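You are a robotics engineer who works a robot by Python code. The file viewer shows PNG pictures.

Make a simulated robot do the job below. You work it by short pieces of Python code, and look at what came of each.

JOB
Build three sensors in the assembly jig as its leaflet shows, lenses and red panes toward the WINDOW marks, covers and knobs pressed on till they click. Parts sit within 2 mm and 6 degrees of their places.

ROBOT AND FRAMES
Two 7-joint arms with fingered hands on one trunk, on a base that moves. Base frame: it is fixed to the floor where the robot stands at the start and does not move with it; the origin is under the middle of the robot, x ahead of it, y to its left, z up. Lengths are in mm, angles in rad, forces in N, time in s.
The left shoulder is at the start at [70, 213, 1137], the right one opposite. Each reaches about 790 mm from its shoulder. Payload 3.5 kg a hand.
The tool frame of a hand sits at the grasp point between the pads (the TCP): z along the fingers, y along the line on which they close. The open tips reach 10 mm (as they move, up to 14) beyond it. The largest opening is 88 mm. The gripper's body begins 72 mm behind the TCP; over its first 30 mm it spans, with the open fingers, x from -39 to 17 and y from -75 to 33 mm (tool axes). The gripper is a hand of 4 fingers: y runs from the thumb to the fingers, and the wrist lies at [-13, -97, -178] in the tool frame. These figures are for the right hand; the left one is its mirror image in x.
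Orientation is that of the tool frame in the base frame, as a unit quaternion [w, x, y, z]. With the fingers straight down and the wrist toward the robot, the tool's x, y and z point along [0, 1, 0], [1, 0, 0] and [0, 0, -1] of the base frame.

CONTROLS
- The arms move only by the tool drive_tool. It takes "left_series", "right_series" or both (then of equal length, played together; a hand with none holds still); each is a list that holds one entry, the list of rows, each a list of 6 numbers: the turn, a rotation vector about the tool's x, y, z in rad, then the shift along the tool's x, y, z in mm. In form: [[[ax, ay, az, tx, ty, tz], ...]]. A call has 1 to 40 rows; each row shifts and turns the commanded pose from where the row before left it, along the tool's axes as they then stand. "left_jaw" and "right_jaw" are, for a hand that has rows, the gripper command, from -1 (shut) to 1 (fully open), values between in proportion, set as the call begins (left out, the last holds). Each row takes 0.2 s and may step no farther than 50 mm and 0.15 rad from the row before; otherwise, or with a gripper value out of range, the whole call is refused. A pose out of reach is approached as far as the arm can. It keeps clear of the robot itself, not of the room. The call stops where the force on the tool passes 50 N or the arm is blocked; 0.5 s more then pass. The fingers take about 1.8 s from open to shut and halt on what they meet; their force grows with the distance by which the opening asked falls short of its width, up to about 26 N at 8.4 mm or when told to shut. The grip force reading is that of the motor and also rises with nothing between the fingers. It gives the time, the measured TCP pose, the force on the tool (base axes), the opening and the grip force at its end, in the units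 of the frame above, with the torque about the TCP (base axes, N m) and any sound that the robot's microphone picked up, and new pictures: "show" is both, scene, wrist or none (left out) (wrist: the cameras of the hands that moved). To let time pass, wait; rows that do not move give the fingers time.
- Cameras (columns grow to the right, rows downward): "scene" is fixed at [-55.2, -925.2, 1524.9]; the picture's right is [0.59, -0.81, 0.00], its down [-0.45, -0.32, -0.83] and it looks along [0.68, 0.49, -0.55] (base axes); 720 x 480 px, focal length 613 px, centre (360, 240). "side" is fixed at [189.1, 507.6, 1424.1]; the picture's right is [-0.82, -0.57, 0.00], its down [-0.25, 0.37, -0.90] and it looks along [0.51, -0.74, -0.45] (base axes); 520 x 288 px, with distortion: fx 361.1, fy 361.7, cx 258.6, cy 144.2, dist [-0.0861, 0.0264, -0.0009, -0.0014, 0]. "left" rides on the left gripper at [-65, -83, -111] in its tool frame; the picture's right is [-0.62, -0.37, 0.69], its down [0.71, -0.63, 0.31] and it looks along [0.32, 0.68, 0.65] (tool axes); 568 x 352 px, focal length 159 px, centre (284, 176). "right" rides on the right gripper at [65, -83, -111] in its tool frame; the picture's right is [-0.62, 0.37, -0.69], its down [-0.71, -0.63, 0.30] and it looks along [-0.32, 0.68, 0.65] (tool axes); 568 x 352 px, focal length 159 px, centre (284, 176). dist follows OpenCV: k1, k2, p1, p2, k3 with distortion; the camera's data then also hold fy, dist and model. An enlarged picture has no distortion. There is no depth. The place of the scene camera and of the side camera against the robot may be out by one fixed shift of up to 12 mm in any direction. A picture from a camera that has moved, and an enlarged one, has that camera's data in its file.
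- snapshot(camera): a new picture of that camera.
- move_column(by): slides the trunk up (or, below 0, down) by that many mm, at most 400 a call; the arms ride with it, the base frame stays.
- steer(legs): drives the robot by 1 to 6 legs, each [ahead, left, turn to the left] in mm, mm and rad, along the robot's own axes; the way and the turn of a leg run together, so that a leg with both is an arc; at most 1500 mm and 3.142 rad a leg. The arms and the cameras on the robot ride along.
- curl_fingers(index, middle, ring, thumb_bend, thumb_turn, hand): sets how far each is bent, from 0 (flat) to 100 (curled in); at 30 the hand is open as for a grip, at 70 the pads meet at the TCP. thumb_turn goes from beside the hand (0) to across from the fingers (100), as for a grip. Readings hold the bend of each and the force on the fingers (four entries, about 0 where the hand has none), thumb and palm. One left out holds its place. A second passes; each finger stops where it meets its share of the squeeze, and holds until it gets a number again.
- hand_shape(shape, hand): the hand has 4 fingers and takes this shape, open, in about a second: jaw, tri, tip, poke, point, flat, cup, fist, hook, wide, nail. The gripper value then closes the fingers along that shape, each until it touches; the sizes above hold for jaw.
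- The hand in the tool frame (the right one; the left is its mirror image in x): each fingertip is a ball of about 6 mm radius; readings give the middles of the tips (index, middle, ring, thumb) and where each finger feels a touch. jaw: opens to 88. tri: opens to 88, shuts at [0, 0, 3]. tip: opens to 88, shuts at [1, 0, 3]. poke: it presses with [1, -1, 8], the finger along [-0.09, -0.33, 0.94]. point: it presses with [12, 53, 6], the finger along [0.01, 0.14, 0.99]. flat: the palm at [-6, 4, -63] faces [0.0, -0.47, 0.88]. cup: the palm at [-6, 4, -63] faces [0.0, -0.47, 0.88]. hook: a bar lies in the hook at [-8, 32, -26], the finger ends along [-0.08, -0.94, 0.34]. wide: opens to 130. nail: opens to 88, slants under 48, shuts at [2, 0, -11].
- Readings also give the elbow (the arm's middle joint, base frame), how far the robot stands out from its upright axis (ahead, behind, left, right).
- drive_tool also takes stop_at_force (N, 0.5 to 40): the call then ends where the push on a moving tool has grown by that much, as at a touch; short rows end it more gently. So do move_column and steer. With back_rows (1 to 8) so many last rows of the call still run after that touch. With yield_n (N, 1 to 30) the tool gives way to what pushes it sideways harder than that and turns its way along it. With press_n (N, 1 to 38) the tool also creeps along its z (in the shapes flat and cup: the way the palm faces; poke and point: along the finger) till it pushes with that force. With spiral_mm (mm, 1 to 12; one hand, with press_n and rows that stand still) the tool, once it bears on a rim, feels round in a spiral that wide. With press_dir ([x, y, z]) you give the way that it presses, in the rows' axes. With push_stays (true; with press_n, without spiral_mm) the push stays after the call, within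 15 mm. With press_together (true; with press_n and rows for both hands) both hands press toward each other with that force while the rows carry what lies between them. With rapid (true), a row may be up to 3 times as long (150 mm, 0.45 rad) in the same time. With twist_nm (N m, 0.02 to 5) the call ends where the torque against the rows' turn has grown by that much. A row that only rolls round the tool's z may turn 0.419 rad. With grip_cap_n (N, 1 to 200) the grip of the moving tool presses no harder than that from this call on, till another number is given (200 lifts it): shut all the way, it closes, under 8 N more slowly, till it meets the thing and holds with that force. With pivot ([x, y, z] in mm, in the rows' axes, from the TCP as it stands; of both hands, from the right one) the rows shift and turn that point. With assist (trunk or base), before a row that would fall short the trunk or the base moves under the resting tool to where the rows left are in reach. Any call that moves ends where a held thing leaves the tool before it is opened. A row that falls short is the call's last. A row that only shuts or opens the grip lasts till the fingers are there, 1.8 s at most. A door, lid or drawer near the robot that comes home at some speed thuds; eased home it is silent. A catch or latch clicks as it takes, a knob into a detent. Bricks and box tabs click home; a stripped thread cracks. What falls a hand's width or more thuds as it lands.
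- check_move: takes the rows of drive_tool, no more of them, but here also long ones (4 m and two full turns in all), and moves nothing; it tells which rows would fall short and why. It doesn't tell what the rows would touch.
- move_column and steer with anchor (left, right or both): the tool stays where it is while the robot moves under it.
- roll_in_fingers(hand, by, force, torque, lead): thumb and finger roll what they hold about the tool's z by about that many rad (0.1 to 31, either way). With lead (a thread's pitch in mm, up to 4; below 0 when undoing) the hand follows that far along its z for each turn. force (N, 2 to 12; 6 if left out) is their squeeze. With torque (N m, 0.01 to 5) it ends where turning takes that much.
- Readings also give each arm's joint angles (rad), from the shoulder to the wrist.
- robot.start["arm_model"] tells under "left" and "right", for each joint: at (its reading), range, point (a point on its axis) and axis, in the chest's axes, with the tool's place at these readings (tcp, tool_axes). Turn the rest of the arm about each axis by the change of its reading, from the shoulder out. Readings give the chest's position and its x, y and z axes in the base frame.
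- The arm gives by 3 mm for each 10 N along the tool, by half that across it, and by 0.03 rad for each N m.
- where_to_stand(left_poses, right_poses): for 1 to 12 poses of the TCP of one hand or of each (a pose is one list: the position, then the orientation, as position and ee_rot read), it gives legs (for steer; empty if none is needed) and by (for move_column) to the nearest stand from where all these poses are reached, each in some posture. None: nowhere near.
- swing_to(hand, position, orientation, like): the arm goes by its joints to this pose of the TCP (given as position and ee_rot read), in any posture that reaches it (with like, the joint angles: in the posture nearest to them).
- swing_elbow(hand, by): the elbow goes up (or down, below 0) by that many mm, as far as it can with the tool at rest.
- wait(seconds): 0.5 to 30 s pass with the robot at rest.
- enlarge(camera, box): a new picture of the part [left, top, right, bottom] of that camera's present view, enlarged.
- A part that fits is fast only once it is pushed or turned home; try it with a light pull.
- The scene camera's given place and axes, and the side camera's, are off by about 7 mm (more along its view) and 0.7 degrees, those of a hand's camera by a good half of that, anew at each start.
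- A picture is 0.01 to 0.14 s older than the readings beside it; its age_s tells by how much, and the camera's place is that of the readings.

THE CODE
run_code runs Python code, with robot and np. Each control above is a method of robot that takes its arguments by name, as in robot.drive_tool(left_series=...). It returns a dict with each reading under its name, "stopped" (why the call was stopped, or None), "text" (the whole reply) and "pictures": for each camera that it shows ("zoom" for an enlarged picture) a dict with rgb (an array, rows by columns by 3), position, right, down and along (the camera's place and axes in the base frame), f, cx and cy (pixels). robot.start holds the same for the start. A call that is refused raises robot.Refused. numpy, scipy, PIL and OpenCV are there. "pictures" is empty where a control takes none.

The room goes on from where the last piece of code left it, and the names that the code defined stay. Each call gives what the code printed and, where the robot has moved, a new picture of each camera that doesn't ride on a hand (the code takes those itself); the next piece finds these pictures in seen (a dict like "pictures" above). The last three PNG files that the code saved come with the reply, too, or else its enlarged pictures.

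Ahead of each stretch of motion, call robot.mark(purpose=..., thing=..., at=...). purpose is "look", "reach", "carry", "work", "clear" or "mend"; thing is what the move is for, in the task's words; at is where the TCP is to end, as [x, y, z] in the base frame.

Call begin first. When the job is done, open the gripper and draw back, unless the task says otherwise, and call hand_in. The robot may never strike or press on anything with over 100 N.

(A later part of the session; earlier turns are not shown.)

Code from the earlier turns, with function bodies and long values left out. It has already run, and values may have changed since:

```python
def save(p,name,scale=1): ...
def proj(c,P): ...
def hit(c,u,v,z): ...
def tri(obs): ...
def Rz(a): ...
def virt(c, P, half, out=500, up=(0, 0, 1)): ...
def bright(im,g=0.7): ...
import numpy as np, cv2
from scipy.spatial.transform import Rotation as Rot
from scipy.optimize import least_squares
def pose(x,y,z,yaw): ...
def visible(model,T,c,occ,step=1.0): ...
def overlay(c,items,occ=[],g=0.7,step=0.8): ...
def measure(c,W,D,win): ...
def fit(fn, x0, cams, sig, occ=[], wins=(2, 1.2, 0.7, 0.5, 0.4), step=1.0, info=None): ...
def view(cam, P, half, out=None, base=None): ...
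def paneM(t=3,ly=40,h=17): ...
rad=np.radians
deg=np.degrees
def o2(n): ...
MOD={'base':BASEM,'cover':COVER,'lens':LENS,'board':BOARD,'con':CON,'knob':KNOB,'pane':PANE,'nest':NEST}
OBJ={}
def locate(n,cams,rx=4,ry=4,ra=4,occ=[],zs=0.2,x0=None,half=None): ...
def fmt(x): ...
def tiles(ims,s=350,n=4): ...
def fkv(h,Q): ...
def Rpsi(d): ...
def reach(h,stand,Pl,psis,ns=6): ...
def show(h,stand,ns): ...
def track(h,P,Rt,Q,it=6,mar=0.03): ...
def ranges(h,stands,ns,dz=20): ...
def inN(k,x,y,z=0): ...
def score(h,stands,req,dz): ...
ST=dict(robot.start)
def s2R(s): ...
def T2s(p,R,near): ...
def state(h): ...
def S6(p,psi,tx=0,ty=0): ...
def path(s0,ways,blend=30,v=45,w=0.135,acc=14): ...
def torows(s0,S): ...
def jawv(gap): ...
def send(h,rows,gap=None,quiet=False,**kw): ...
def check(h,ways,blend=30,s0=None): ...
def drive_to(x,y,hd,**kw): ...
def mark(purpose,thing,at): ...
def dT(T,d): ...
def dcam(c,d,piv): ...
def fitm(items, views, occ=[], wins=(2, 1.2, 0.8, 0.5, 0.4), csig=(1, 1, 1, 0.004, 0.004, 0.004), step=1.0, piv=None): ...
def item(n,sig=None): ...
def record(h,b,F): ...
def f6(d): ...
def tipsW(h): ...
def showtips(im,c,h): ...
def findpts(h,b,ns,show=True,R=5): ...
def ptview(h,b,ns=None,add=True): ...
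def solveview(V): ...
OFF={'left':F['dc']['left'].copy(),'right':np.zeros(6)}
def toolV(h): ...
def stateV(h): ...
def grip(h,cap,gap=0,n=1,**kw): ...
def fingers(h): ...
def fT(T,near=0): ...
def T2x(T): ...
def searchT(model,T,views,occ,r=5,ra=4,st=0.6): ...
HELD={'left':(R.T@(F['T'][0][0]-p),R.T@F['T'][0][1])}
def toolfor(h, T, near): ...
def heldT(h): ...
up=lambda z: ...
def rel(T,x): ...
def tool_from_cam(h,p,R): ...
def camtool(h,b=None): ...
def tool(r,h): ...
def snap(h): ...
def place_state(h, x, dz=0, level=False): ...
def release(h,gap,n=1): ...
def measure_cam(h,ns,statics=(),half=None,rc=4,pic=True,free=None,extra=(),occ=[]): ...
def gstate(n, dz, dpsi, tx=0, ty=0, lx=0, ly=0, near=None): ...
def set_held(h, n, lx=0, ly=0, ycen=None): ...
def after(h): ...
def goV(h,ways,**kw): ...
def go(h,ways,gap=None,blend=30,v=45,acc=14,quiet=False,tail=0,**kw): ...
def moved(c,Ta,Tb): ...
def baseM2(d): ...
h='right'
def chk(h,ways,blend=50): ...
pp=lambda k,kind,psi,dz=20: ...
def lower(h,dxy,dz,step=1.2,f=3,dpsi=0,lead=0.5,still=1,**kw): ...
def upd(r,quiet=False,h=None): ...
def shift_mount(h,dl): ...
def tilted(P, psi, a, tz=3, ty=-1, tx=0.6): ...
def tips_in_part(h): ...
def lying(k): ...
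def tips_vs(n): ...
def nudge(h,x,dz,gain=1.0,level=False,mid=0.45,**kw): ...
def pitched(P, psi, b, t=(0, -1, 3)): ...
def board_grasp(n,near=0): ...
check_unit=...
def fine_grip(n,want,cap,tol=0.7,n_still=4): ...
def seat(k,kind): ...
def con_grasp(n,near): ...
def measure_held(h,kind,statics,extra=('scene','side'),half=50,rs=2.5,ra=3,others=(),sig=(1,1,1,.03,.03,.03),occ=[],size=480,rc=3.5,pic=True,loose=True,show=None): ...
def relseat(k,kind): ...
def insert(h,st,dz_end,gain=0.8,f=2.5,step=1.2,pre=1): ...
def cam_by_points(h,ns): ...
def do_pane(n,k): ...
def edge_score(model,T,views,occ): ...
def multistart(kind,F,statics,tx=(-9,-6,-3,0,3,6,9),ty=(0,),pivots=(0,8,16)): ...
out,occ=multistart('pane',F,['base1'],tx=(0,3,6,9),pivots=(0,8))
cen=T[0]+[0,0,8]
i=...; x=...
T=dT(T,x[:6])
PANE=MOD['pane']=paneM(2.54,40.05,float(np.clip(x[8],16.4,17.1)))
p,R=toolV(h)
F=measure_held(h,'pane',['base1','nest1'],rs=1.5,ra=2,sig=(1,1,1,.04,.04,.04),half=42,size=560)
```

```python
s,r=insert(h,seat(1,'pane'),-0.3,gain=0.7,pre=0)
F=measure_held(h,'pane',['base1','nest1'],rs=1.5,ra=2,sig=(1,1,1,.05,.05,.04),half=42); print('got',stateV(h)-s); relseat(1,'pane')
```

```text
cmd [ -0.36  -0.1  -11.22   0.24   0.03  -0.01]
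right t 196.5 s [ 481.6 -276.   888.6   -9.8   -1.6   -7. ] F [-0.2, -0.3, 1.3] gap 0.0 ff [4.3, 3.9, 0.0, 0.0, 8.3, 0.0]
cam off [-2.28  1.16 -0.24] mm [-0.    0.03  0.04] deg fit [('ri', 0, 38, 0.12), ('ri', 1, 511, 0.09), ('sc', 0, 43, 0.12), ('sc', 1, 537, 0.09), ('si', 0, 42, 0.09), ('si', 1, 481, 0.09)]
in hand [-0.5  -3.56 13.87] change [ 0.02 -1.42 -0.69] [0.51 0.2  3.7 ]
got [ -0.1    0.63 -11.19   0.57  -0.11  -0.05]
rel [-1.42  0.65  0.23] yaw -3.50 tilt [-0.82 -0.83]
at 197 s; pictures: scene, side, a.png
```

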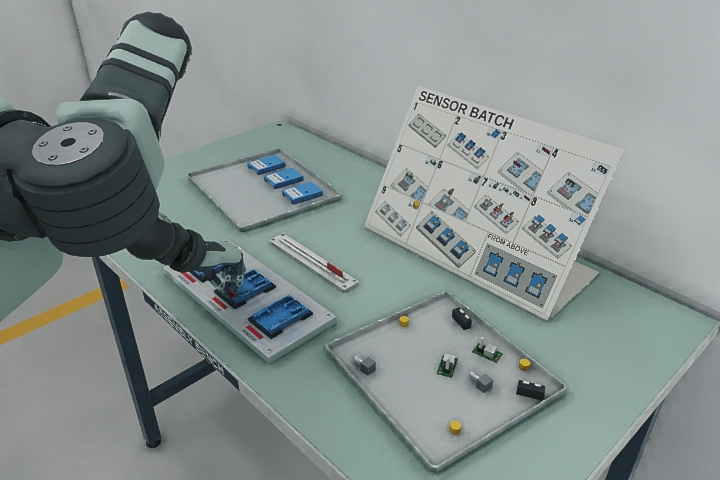

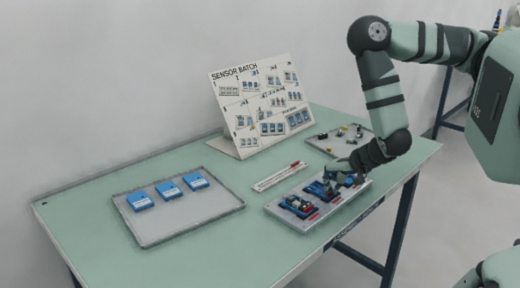

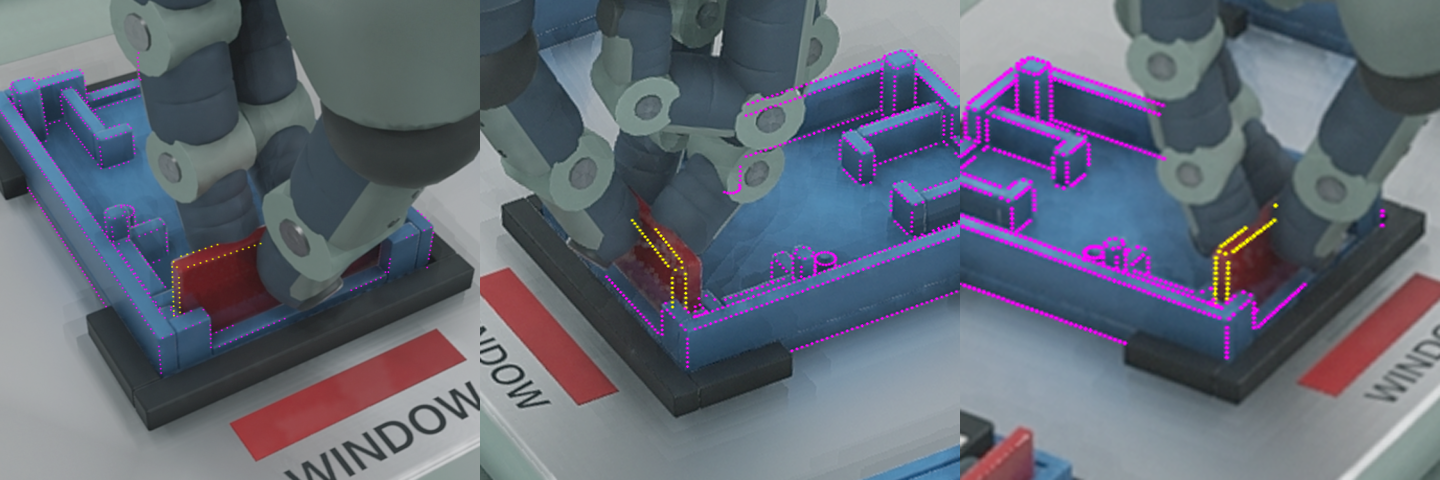

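```python
g=gstate('pane2',14.2,0,0,-1.3); s=stateV(h); ways=[s+up(52),g+up(55),g+up(18)]; bl=[28,28]
n,txt,_=chk(h,ways,bl); print(n,txt)
if txt=='every row is in reach':
    mark('clear','red pane',s+up(40)); release(h,13)
    mark('reach','red pane',g)
    r=goV(h,ways,blend=bl,acc=11,tail=2,gap=18)
    cam_by_points(h,['j1','j2','r1','r0','r2','r3']); print(stateV(h)-g,r['right_fingertips'])
    OBJ['pane4']=seat(1,'pane'); F=check_unit(1,['pane4'])
```

```text
9 every row is in reach
right t 197.9 s [ 480.7 -276.   885.9   -9.9   -1.7   -7. ] F [-0.12, 0.28, 1.24] gap 11.6 ff [0.0, 0.0, 0.1, 0.0, 0.0, 0.1]
right t 200.7 s [ 651.9 -373.7  893.8  -11.4    0.4   -0.2] F [0.1, 0.2, 0.0] gap 15.2 ff [0.0, 0.1, 0.0, 0.0, 0.1, 0.0]
['r1', 'r2', 'r3'] [-2.39  0.07  1.27] mm [0.   0.17 0.12] deg 0.02
[ 1.34  0.35 19.61 -0.27  0.41 -0.01] [[7.6, 15.1, 3.7], [-6.5, 14.8, 3.9], [-20.4, -5.6, -46.8], [0.5, -15.8, 2.6]]
base1 [0.22 0.38 0.32] yaw 0.15 tilt [0.02 0.01]
pane4 [ 0.18 -0.18 -0.07] yaw -0.51 tilt [-1.31  0.92]
at 201 s; pictures: scene, side, b.png
```

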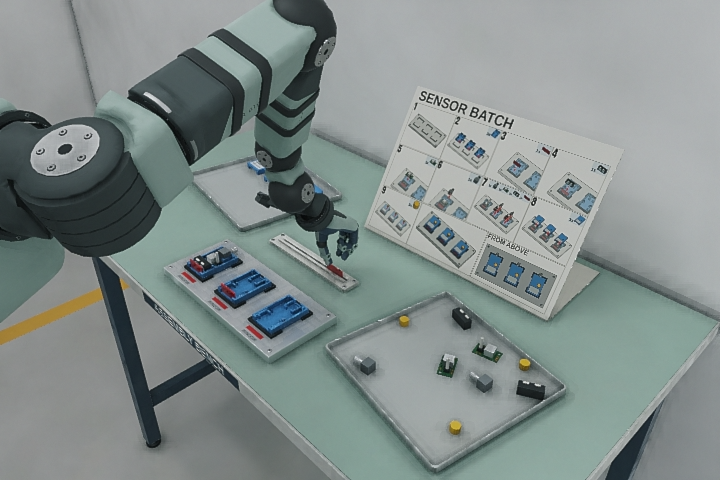

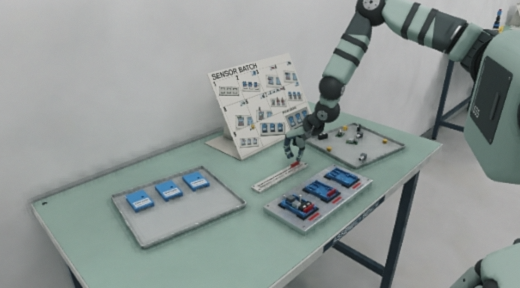

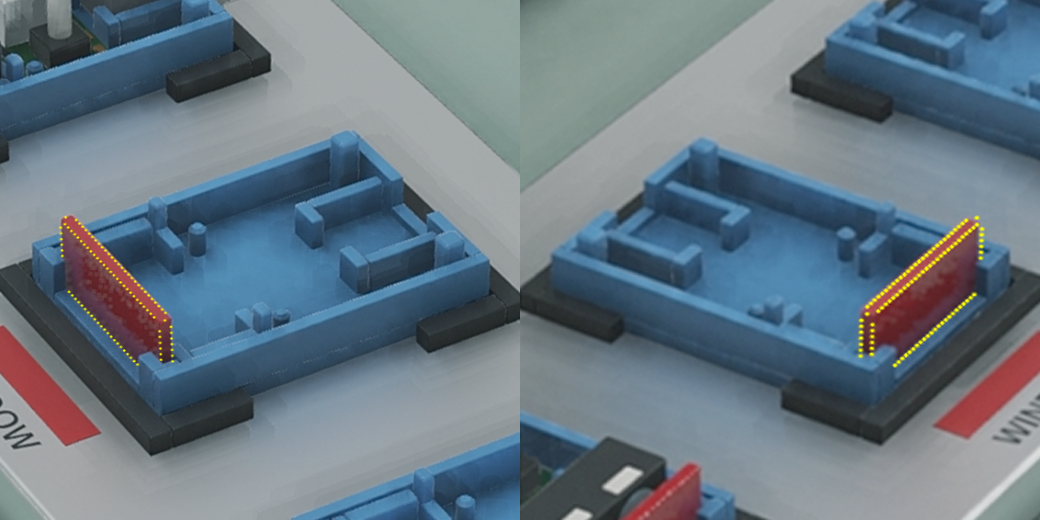

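```python
def adopt(T): p,R=toolV(h); HELD[h]=(R.T@(T[0]-p),R.T@T[1])
def do_pane(n,k):
    g=gstate(n,13.8,0,0,-1.3)
    s=stateV(h); r=goV(h,[g+up((s[2]-g[2])*.5),g],acc=4,v=7,blend=4,tail=2)
    cam_by_points(h,['j1','j2','r1','r2','r3','h2']); print('at grasp',stateV(h)-g,r['right_finger_gap'])
    Tv=toolV(h); r=grip(h,7,n=3); OFF[h][:3]=Tv[0]-tool(ST,h)[0]; set_held(h,n)
    st=seat(k,'pane'); t=toolfor(h,pose(*st),-11); t[3:]+=[1.0,0,0]; mark('carry','red pane',t)
    ways=[stateV(h)+up(52),t+up(48),t+up(14)]; bl=[25,22]; nn,txt,_=chk(h,ways,bl); print(txt)
    if txt!='every row is in reach': return
    r=goV(h,ways,blend=bl,acc=10,tail=3); print(r['right_fingertips'])
    if r['stopped']: return
    F=measure_held(h,'pane',['base%d'%k,'nest%d'%k],ra=4,sig=(1.5,1.5,1.5,.08,.08,.08),half=42); relseat(k,'pane')
    out,occ=multistart('pane',F,['base%d'%k],tx=(-4,0,4,8),pivots=(0,10))
    for sc,T in out[:4]: print(round(sc,3),fT(rel(T,seat(k,'pane'))))
    T=out[0][1]; adopt(T); save(tiles([overlay(virt(v,T[0]+[0,0,6],27,500),[(PANE,T)],occ,step=1.5) for v in F['views']],500,3),'a.png'); return F
F=do_pane('pane2',2)
```

```text
right t 202.3 s [ 649.2 -376.   874.8  -10.9   -0.2   -0.3] F [-0.8, -0.5, -0.2] gap 15.2 ff [0.0, 0.0, 0.1, 0.1, 0.0, 0.0]
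['r1', 'r2', 'r3'] [-1.41  1.39 -0.06] mm [0.08 0.1  0.04] deg 0.03
at grasp [-0.36 -0.65 -0.37  0.18 -0.1  -0.17] 15.2
right t 203.8 s [ 649.1 -376.   874.8  -10.9   -0.2   -0.2] F [-0.09, 0.0, 0.38] gap 0.0 ff [3.7, 3.6, 0.0, 0.1, 7.8, 0.1]
tips [[7.5, 5.1, 3.4], [-6.5, 5.3, 2.8], [-20.7, -5.4, -51.2], [-0.5, -6.3, 3.8]]
predicted in hand [ 0.73 -0.55 13.43]
every row is in reach
right t 206.7 s [ 462.4 -376.   901.1   -9.8   -0.4   -0.1] F [-0.5, -0.3, -1.3] gap 0.0 ff [3.8, 3.8, 0.1, 0.0, 7.5, 0.0]
[[7.5, 5.1, 3.4], [-6.5, 5.3, 2.8], [-21.6, -4.0, -54.3], [-0.5, -6.3, 3.8]]
cam off [-2.14  0.97  0.54] mm [ 0.01 -0.02  0.11] deg fit [('ri', 0, 64, 0.04), ('ri', 1, 618, 0.09), ('sc', 0, 61, 0.04), ('sc', 1, 606, 0.08), ('si', 0, 68, 0.16), ('si', 1, 595, 0.08)]
in hand [-0.15  0.1  14.36] change [-0.88  0.65  0.94] [ 6.36  0.99 -1.03]
rel [ 0.24 -0.4  13.34] yaw 2.03 tilt [ 6.39 -0.55]
0.547 [ 0.22 -0.39 13.35] yaw 2.04 tilt [ 6.53 -0.6 ]
0.546 [ 0.12 -0.29 13.48] yaw 2.36 tilt [ 6.86 -0.77]
0.541 [ 0.17 -0.38 13.41] yaw 2.13 tilt [ 6.75 -0.53]
0.538 [ 0.07 -0.25 13.55] yaw 2.44 tilt [ 7.04 -0.89]
at 207 s; pictures: scene, side, a.png
```

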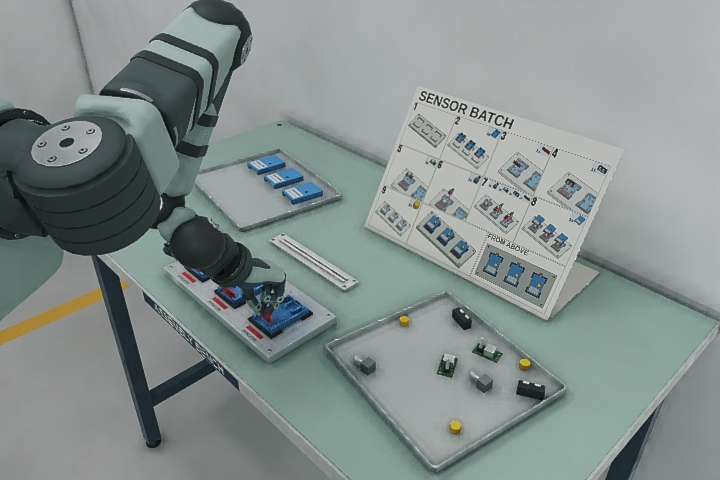

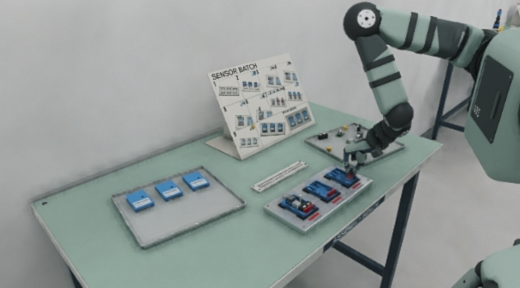

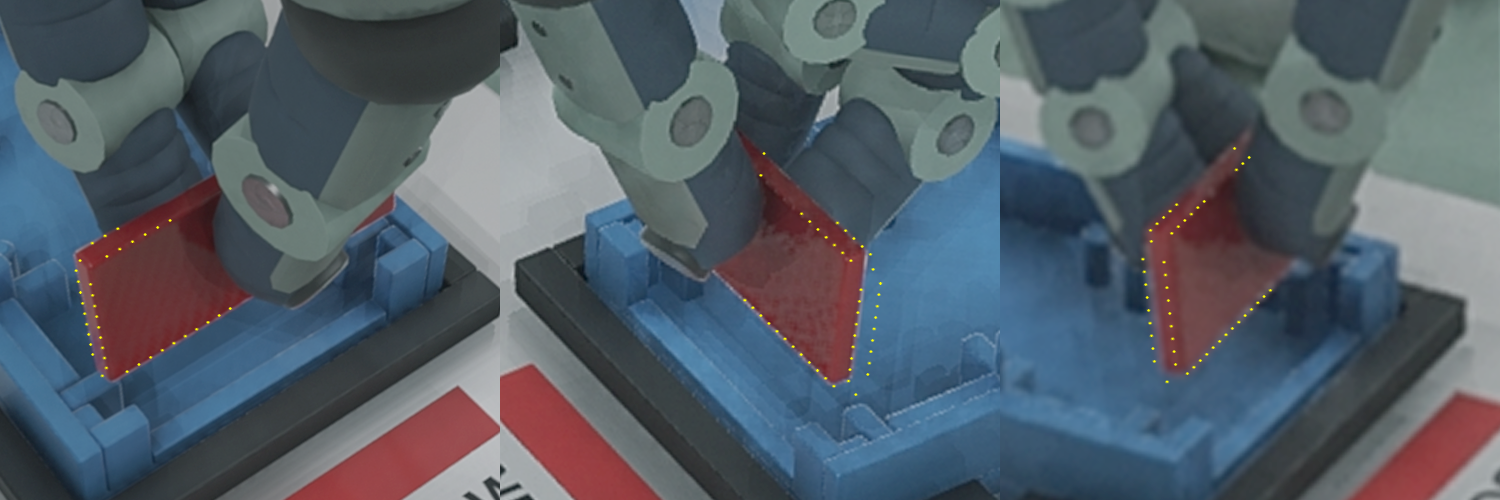

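```python
def redview(v):
    o=dict(v); f=v['rgb'].astype(np.float32)+2; m=np.clip(((f[...,0]-f[...,1])/f.sum(2)-0.02)/0.08,0,1)*40
    o['fl']=cv2.GaussianBlur(np.repeat(m[...,None],3,2),(0,0),1.5); return o
def refit_pane(F,k,T=None,size=500):
    T=T or F['T'][0]; occ=[fingers(h),item('base%d'%k)[:2]]; vs=[redview(v) for v in F['views']]; out=[]
    hull=lambda T:PANE
    for a in (-4,0,4):
        for yw in (-3,0,3):
            R=Rz(rad(yw))@T[1]@Rot.from_euler('y',a,degrees=True).as_matrix(); T0=(T[0]+T[1]@[0,0,8]-R@[0,0,8],R)
            G=fitm([[PANE,T0,(1.5,1.5,1.5,.1,.1,.08)]],vs,occ=occ,wins=(1.3,.9,.6,.45),csig=None,step=.7); out.append((edge_score(PANE,G['T'][0],vs,occ),G['T'][0]))
    out.sort(key=lambda t:-t[0])
    for sc,T in out[:3]: print(round(sc,3),fT(rel(T,seat(k,'pane'))))
    T=out[0][1]; adopt(T); save(tiles([overlay(virt(v,T[0]+[0,0,6],27,500),[(PANE,T)],occ,step=1.2) for v in F['views']],size,3),'a.png'); return T
T=refit_pane(F,2)
```

```text
0.351 [-0.35 -0.06 14.04] yaw 3.19 tilt [ 8.67 -1.91]
0.35 [-0.35 -0.06 14.04] yaw 3.17 tilt [ 8.65 -1.91]
0.347 [-0.33 -0.06 14.02] yaw 3.16 tilt [ 8.52 -1.95]
at 207 s; pictures: a.png
```

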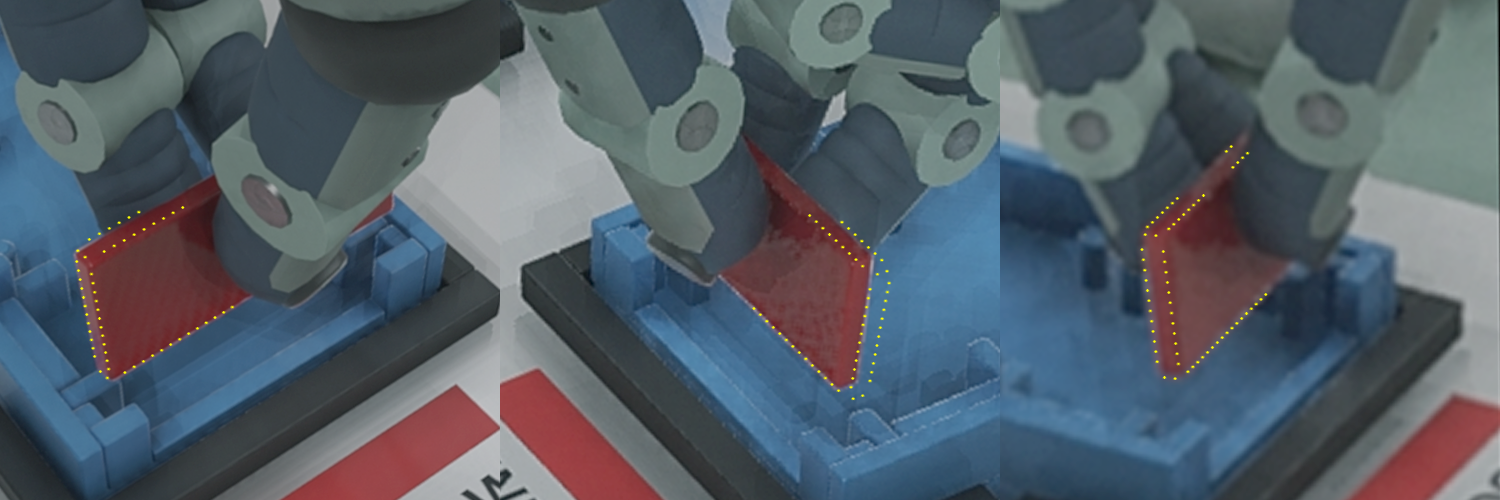

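```python
def refit_pane(F,k,T=None,size=480):
    T=T or F['T'][0]; occ=[fingers(h),item('base%d'%k)[:2]]; vs=[redview(v) for v in F['views']]; lo,hi=PANE[0][1:3]
    Cn=np.array([[a,b,c] for a in(lo[0],hi[0]) for b in(lo[1],hi[1]) for c in(lo[2],hi[2])]); T0=T; x=np.zeros(6); sig=np.array([2,2,2,.15,.15,.15])
    for win in (3,2,1.2,.7,.5,.5):
        T=dT(T0,x); data=[]
        for c in vs:
            _,_,W,D=visible(PANE,T,c,occ,.6); hull=cv2.convexHull(proj(c,Cn@T[1].T+T[0]).astype(np.float32)); uv=proj(c,W)
            on=np.array([abs(cv2.pointPolygonTest(hull,(float(u),float(v)),True))<.3 for u,v in uv]); W,D=W[on],D[on]
            q,n,mm,w=measure(c,W,D,win); kk=w>0.3; data.append((c,(W[kk]-T[0])@T[1],q[kk],n[kk],mm[kk]))
        def res(x,raw=False):
            T=dT(T0,x); e=[((proj(c,P@T[1].T+T[0])-q)*n).sum(1)*mm for c,P,q,n,mm in data]
            if raw: return e
            e=np.concatenate(e); return np.r_[np.sign(e)*np.sqrt(np.log1p((e/(.4*win))**2))*win,x/sig]
        x=least_squares(res,x,x_scale=sig).x
    T=dT(T0,x); print('silhouette',fT(rel(T,seat(k,'pane'))),[(len(e),round(float(np.median(np.abs(e))),2)) for e in res(x,True)])
    adopt(T); save(tiles([overlay(virt(v,T[0]+[0,0,6],27,500),[(PANE,T)],occ,step=1.2) for v in F['views']],size,3),'a.png'); return T
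T=refit_pane(F,2)
```

```text
silhouette [-1.15 -0.24 15.31] yaw 0.34 tilt [7.09 1.02] [(72, 0.19), (78, 0.01), (83, 0.1)]
at 207 s; pictures: a.png
```

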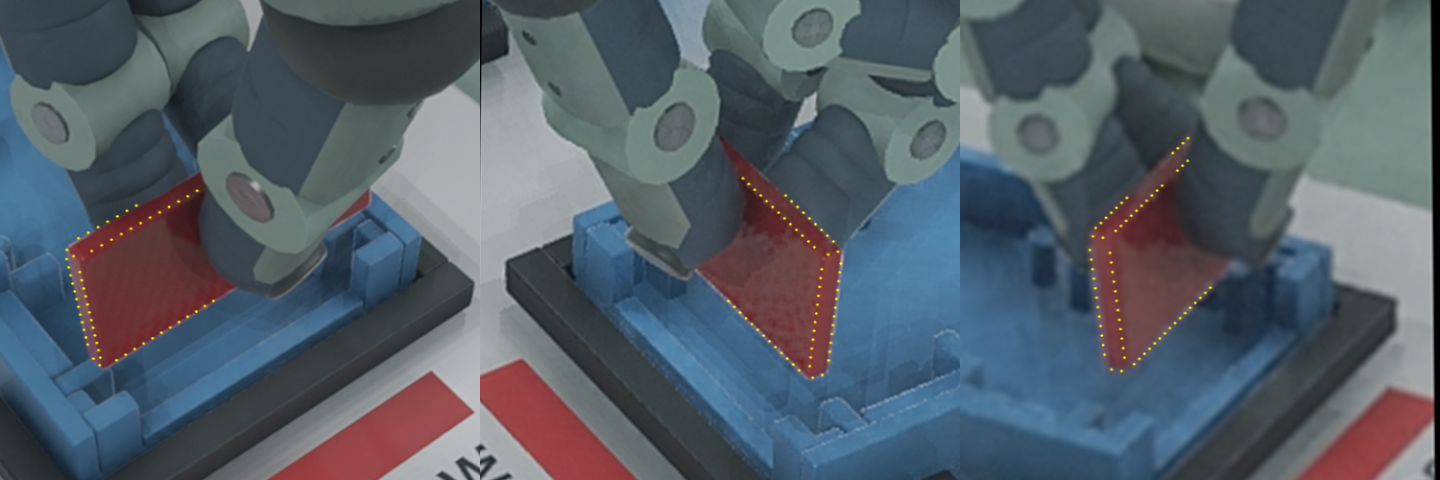

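```python
nudge(h,seat(2,'pane'),10.0,0.9,level=True,mid=0.3,tail=2)
keep=HELD[h]
F=measure_held(h,'pane',['base2','nest2'],rs=0.5,ra=0,sig=(.3,.3,.3,.01,.01,.01),half=42,pic=False); after(h); relseat(2,'pane')
HELD[h]=keep; T=refit_pane(F,2,heldT(h))
```

```text
cmd [-0.35  0.09 -5.25 -0.42 -0.38 -7.17]
cam off [-1.18  0.53  0.08] mm [ 0.   -0.03  0.21] deg fit [('ri', 0, 71, 0.07), ('ri', 1, 625, 0.09), ('sc', 0, 76, 0.07), ('sc', 1, 583, 0.09), ('si', 0, 79, 0.12), ('si', 1, 535, 0.07)]
in hand [ 0.14 -1.29 12.11] change [ 0.11 -0.01 -0.28] [-0.98  0.38 -0.61]
got [ 0.2  -0.45 -5.08 -0.47 -0.05 -6.86] excess [ 0.55 -0.54  0.17 -0.06  0.33  0.31]
rel [ 0.6  -0.26 10.44] yaw 0.61 tilt [-0.62 -0.58]
silhouette [ 0.68 -0.34 10.25] yaw 0.58 tilt [ 0.04 -0.49] [(72, 0.07), (76, 0.02), (85, 0.07)]
at 208 s; pictures: scene, side, a.png
```

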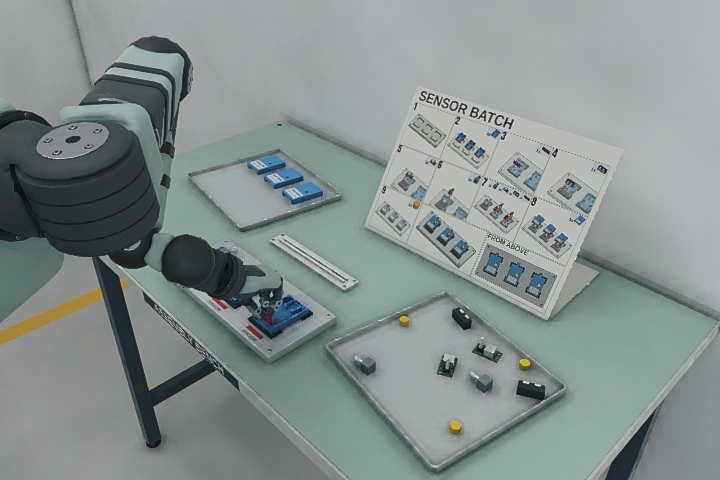

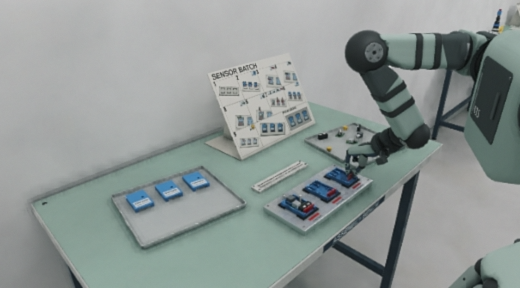

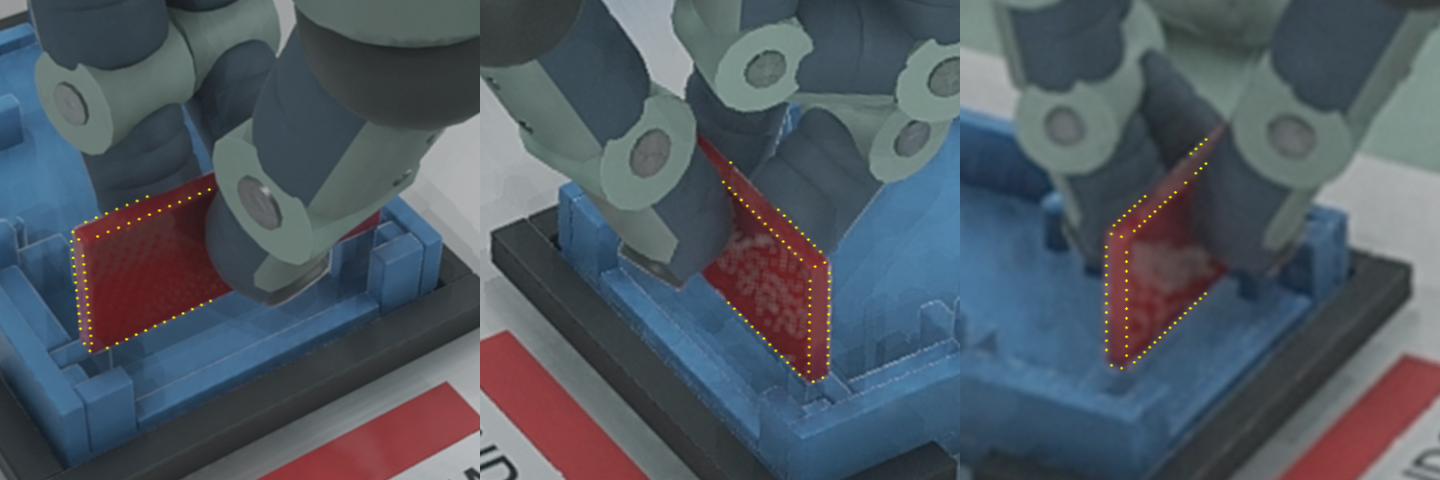

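```python
s,r=insert(h,seat(2,'pane'),0.0,gain=0.8,pre=1); keep=HELD[h]
F=measure_held(h,'pane',['base2','nest2'],rs=0.5,ra=0,sig=(.3,.3,.3,.01,.01,.01),half=42,pic=False); print('got',stateV(h)-s); relseat(2,'pane')
HELD[h]=keep; T=refit_pane(F,2,heldT(h))
```

```text
cmd [ -0.6    0.47 -10.25  -0.58  -0.07   0.  ]
right t 210.3 s [ 460.7 -374.6  886.5  -10.7   -0.3   -7.4] F [-0.3, -0.8, -0.2] gap 0.0 ff [3.8, 3.6, 0.0, 0.0, 7.8, 0.1]
base2 moved [0.24 0.62]
cam off [-0.39 -0.6   0.13] mm [-0.04 -0.01  0.16] deg fit [('ri', 0, 62, 0.07), ('ri', 1, 516, 0.09), ('sc', 0, 55, 0.09), ('sc', 1, 505, 0.08), ('si', 0, 62, 0.14), ('si', 1, 496, 0.1)]
in hand [ 0.1  -1.56 11.97] change [ 0.05 -0.32 -0.33] [-0.44 -0.38  0.15]
got [-0.12  0.25 -9.95 -0.41  0.07 -0.42]
rel [ 0.11 -0.54  0.63] yaw -0.28 tilt [-0.8  -0.33]
silhouette [ 0.29 -0.9   0.53] yaw -0.99 tilt [-0.24  0.22] [(57, 0.06), (48, 0.08), (51, 0.17)]
at 210 s; pictures: scene, side, a.png
```

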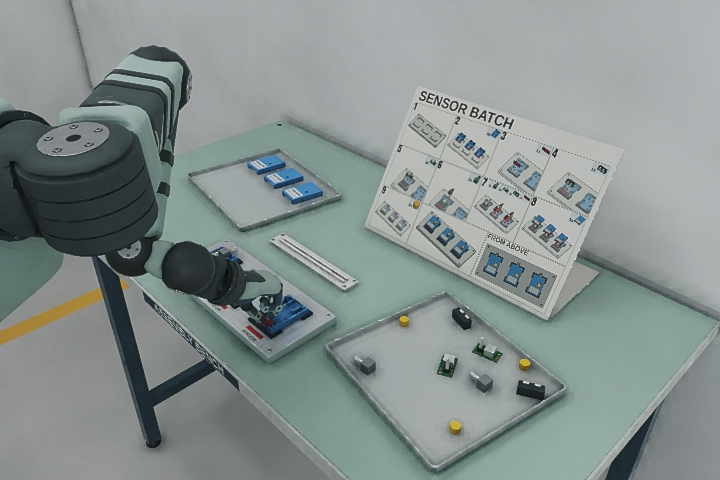

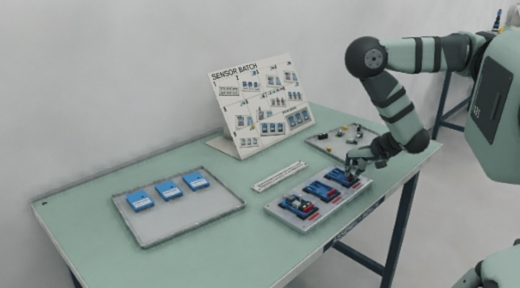

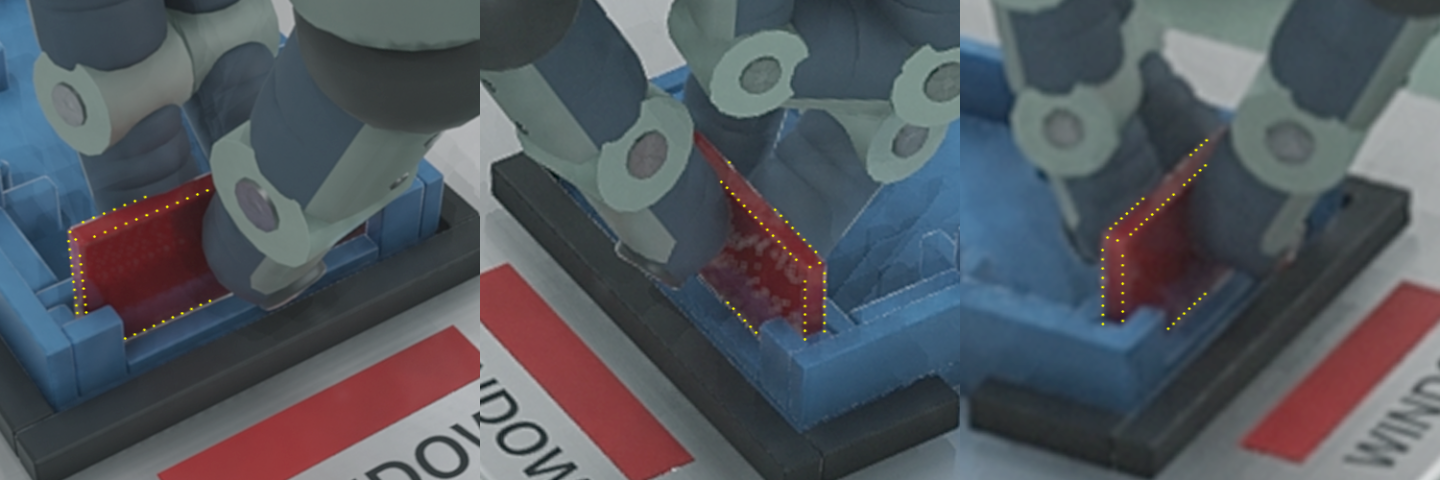

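```python
OBJ['pane5']=seat(2,'pane')
vs=[view(c,OBJ[n][:3]+[0,0,6],55,600) for n in('lens2','lens1') for c in('scene','side')]
save(tiles([bright(v['rgb']) for v in vs],600,2),'a.png'); RV=vs
```

```text
at 210 s; pictures: a.png
```

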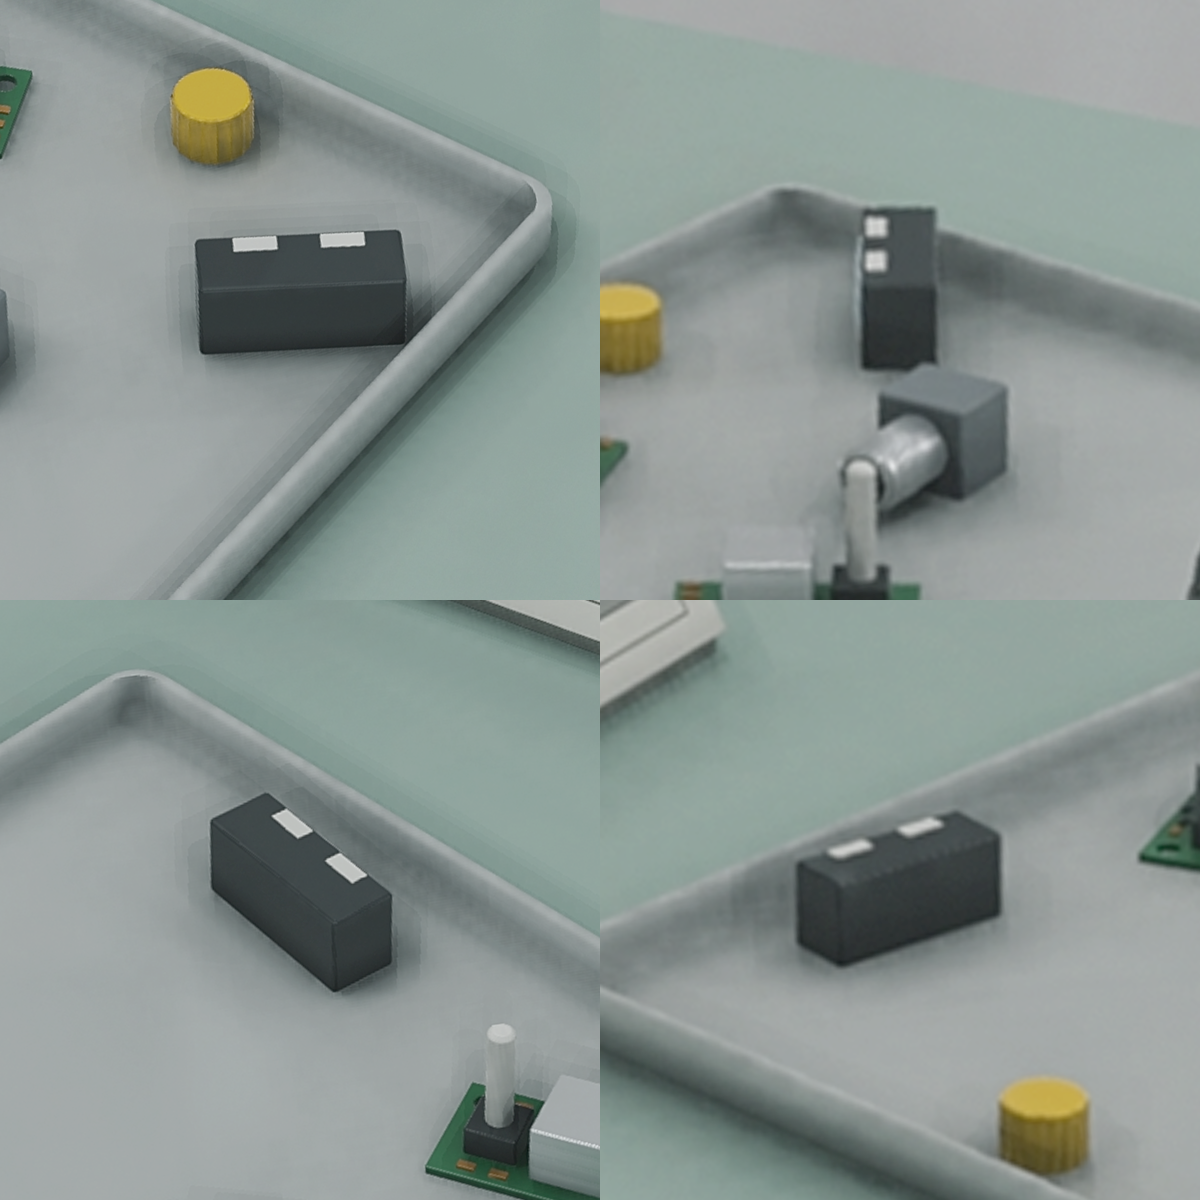

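```python
Pc,e=tri([(RV[0],541,188),(RV[1],185,186)]); print('corner',Pc,e)
for z in (Pc[2],):
    a=hit(RV[0],535,213,z); b=hit(RV[0],172,596,z); T=pose(*OBJ['lens2']); print('rim inner top in lens2 frame',(a-T[0])@T[1],(b-T[0])@T[1])
    A,Bq=(a-T[0])@T[1],(b-T[0])@T[1]; print('crosses x=0 at y',A[1]+(Bq[1]-A[1])*(0-A[0])/(Bq[0]-A[0]))
    a=hit(RV[2],165,80,z); b=hit(RV[2],598,335,z); T=pose(*OBJ['lens1']); print('rim in lens1 frame',(a-T[0])@T[1],(b-T[0])@T[1])
for n in ['lens1','lens2']:
    x,i,_=locate(n,['scene','side'],2,2,2,zs=.1); print(n,fmt(x),i); OBJ[n]=x
```

```text
corner [ 620.64 -811.99  867.5 ] [np.float64(0.39833796261298116), np.float64(0.3983379626131861)]
rim inner top in lens2 frame [-15.98  44.73   9.89] [ 74.37 -27.06   9.89]
crosses x=0 at y 32.0337197596643
rim in lens1 frame [-16.59 -64.09   9.7 ] [-34.15  44.1    9.7 ]
lens1 [ 667.32 -620.77  857.85] 150.9 [('scene', 211, 0.15), ('side', 195, 0.15)]
lens2 [ 585.83 -774.33  857.52] 197.6 [('scene', 213, 0.16), ('side', 298, 0.08)]
at 210 s; pictures: 1640_zoom.png, 1641_zoom.png, 1642_zoom.png
```

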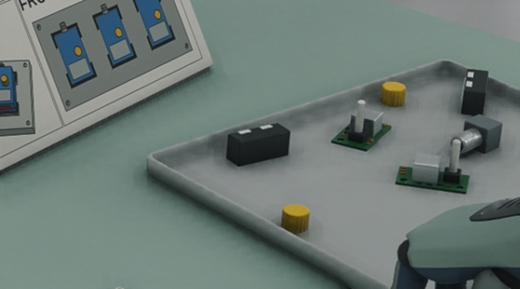

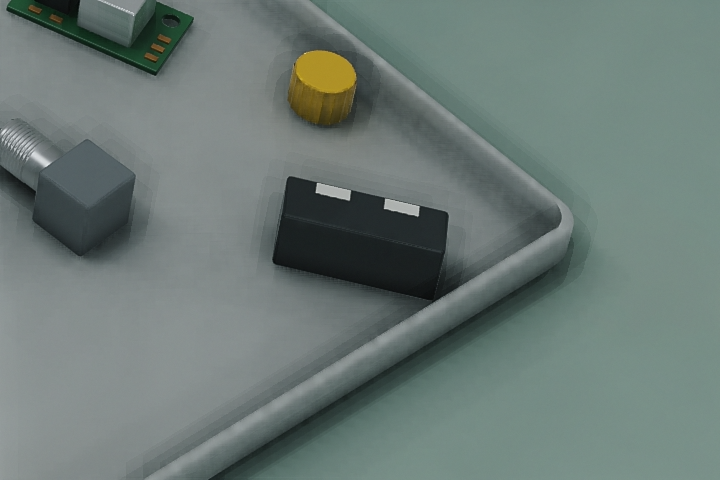

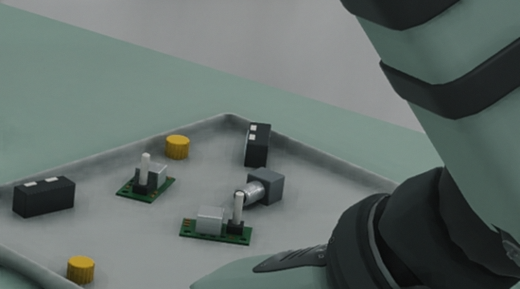

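```python
def lens_grasp(n,near,lx=0,ly=0,z=10.4):
    o=OBJ[n]; psi=deg(o[3])+90; psi+=360*round((near-psi)/360); return pitched(o[:3]+Rz(o[3])@[lx,ly,z],psi,0,(0,-0.3,3))
g=lens_grasp('lens2',-72,lx=-0.5,ly=-2); s=stateV(h); ways=[s+up(60),g+up(75),g+up(28)]; bl=[32,40]
n,txt,_=chk(h,ways,bl); print(n,txt)
if txt=='every row is in reach':
    mark('clear','red pane',s+up(40)); release(h,13)
    mark('reach','lens block',g)
    r=goV(h,ways,blend=bl,acc=11,tail=1); print(r['right_joint angles'],r['right_elbow'])
    r=upd(robot.hand_shape(shape='tip',hand=h),h=h)
    F=check_unit(2,['pane5'])
    F=measure_cam(h,['lens2','knob1','con2'],extra=['scene','side'],half=60); print(stateV(h)-g)
```

```text
14 right hand would fall short: row 2, 3 (row 2: joint 4, 5 at its end (1 is at the shoulder); short by 5.0 mm and 0.0 rad; another posture of the arm reaches the last pose; with assist the robot looks for a place from which the rows are in reach)
at 210 s; pictures: scene, side
```

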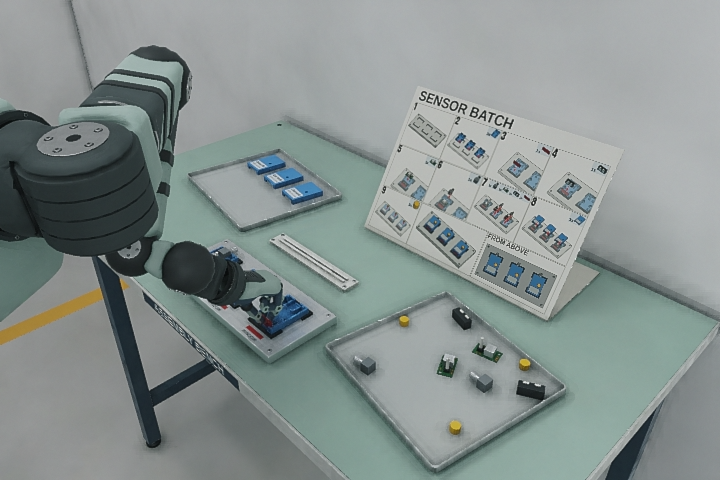

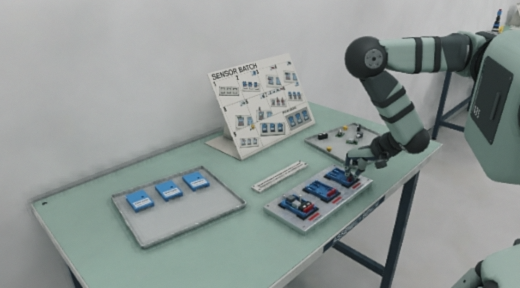

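```python
w1=s+up(20); w1[4:]=s[4:]*0.4; w2=S6(s[:3]+[45,-50,60],-15)
ways=[w1,w2,g+up(75),g+up(28)]; bl=[6,40,40]
n,txt,_=chk(h,ways,bl); print(n,txt)
if txt=='every row is in reach':
    mark('clear','red pane',s+up(20)); release(h,13)
    mark('reach','lens block',g)
    r=goV(h,ways,blend=bl,acc=8,tail=1); print(r['right_joint angles'],r['right_elbow'])
    r=upd(robot.hand_shape(shape='tip',hand=h),h=h)
    F=check_unit(2,['pane5'])
    F=measure_cam(h,['lens2','knob1','con2'],extra=['scene','side'],half=60); print(stateV(h)-g)
```

```text
14 every row is in reach
right t 212.0 s [ 460.7 -374.6  886.5  -10.7   -0.3   -7.4] F [-0.09, -0.01, 0.01] gap 11.0 ff [0.1, 0.0, 0.1, 0.0, 0.0, 0.0]
right t 216.4 s [ 588.3 -772.2  898.   -72.4   -0.     0.3] F [0.5, -1.1, 0.2] gap 11.0 ff [0.0, 0.0, 0.0, 0.0, 0.1, 0.0]
[2.187, 0.97, -0.236, 1.538, 0.618, 0.199, 0.51] [421.5, -631.4, 1329.0]
right t 217.3 s [ 588.3 -772.2  898.   -72.4   -0.     0.3] F [0.7, 0.6, 0.1] gap 76.4 ff [0.1, 0.0, 0.0, 0.1, 0.0, 0.1]
base2 [0.54 0.32 0.21] yaw 0.12 tilt [0.02 0.04]
pane5 [0.02 0.2  0.15] yaw 0.59 tilt [-0.99 -1.25]
cam off [-2.84  0.64  0.3 ] mm [-0.02  0.16  0.11] deg [('ri', 0, 290, 0.08), ('ri', 1, 77, 0.14), ('ri', 2, 87, 0.07), ('ri', 1, 77, 0.12), ('ri', 2, 171, 0.1), ('sc', 0, 213, 0.16), ('sc', 1, 76, 0.08), ('si', 0, 166, 0.12), ('si', 1, 49, 0.14), ('si', 2, 139, 0.16)]
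toolV [ 585.43 -771.52  898.33  -72.29   -0.04    0.47]
[-0.36  1.03 27.41  0.1  -0.04  0.47]
at 217 s; pictures: scene, side, b.png, a.png
```

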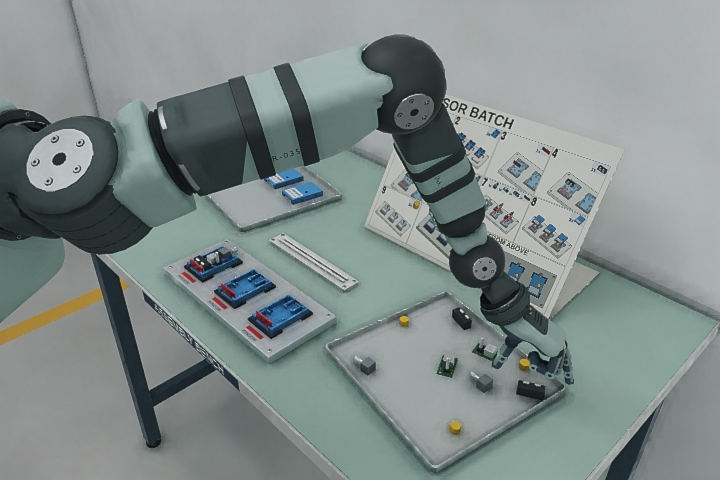

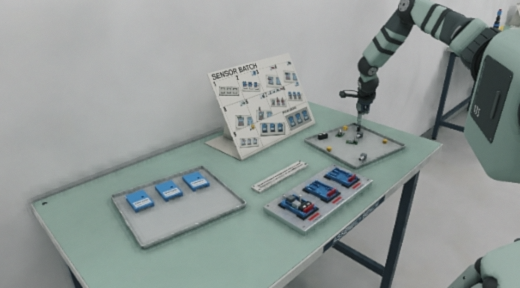

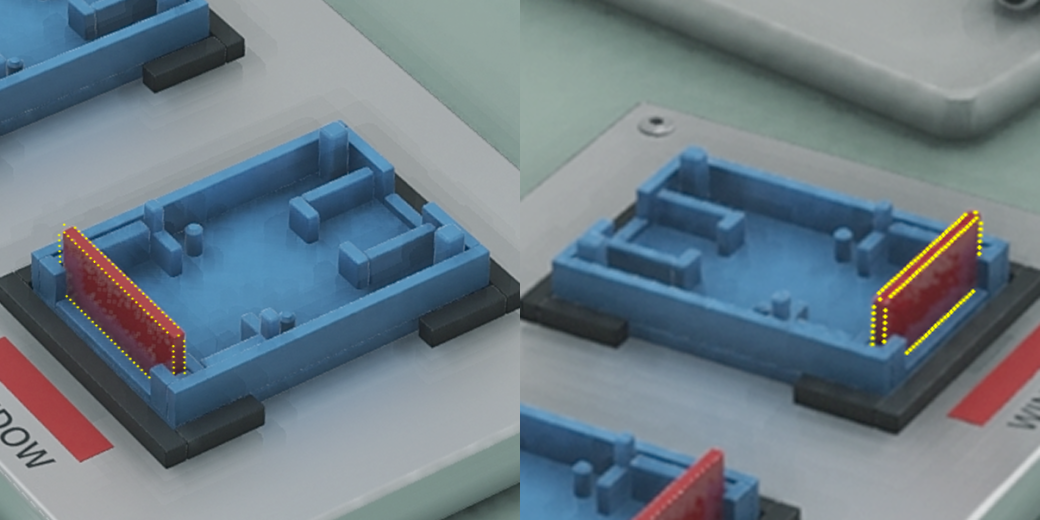

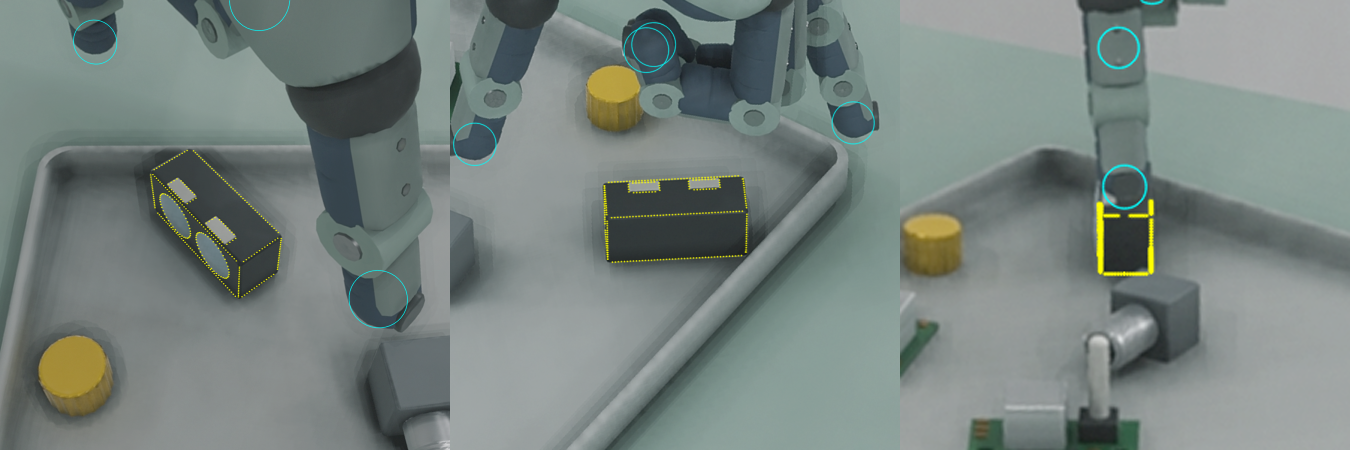

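```python
LG=lambda ly,z: lens_grasp('lens2',-72,lx=-0.4,ly=ly,z=z)
r=goV(h,[LG(-2,24),LG(-2.5,14.6)],gap=47,acc=3,v=3.6,blend=3,tail=1)
if not r['stopped']:
    r=goV(h,[LG(-6.5,13.8),LG(-8.5,10.4)],acc=2,v=2.2,blend=1.5,tail=1,stop_at_force=3)
    x,i,_=locate('lens2',['scene','side'],2,6,4,zs=.05,occ=[fingers(h)]); print(fT(rel(pose(*x),OBJ['lens2'])),i); OBJ['lens2']=x
    F=measure_cam(h,['lens2','knob1','con2'],extra=['scene'],half=42,free=['lens2']); tips_vs('lens2')
```

```text
right t 219.8 s [ 589.8 -772.6  874.5  -72.9   -0.2   -0.3] F [-0.4, -0.1, 0.5] gap 47.9 ff [0.0, 0.1, 0.0, 0.0, 0.1, 0.1]
right t 221.4 s [ 584.4 -768.8  871.   -72.1    0.2   -0. ] F [0.6, 0.0, 0.3] gap 48.1 ff [0.0, 0.1, 0.1, 0.1, 0.1, 0.1]
[ 0.29 -3.68 -0.  ] yaw -0.66 tilt [0. 0.] [('scene', 169, 0.08), ('side', 46, 0.06)]
lens2 moved [ 0.13 -0.18 -0.01] -0.09
cam off [-2.8   1.74  0.52] mm [0.19 0.11 0.12] deg [('ri', 0, 288, 0.09), ('ri', 1, 78, 0.08), ('ri', 2, 170, 0.14), ('sc', 0, 170, 0.15), ('sc', 1, 46, 0.1)]
toolV [ 581.59 -767.09  871.54  -71.95    0.4     0.08]
tips in part frame [[0.9, 23.5, 10.7], [2.1, -35.9, 10.9]]
at 221 s; pictures: scene, side, a.png
```

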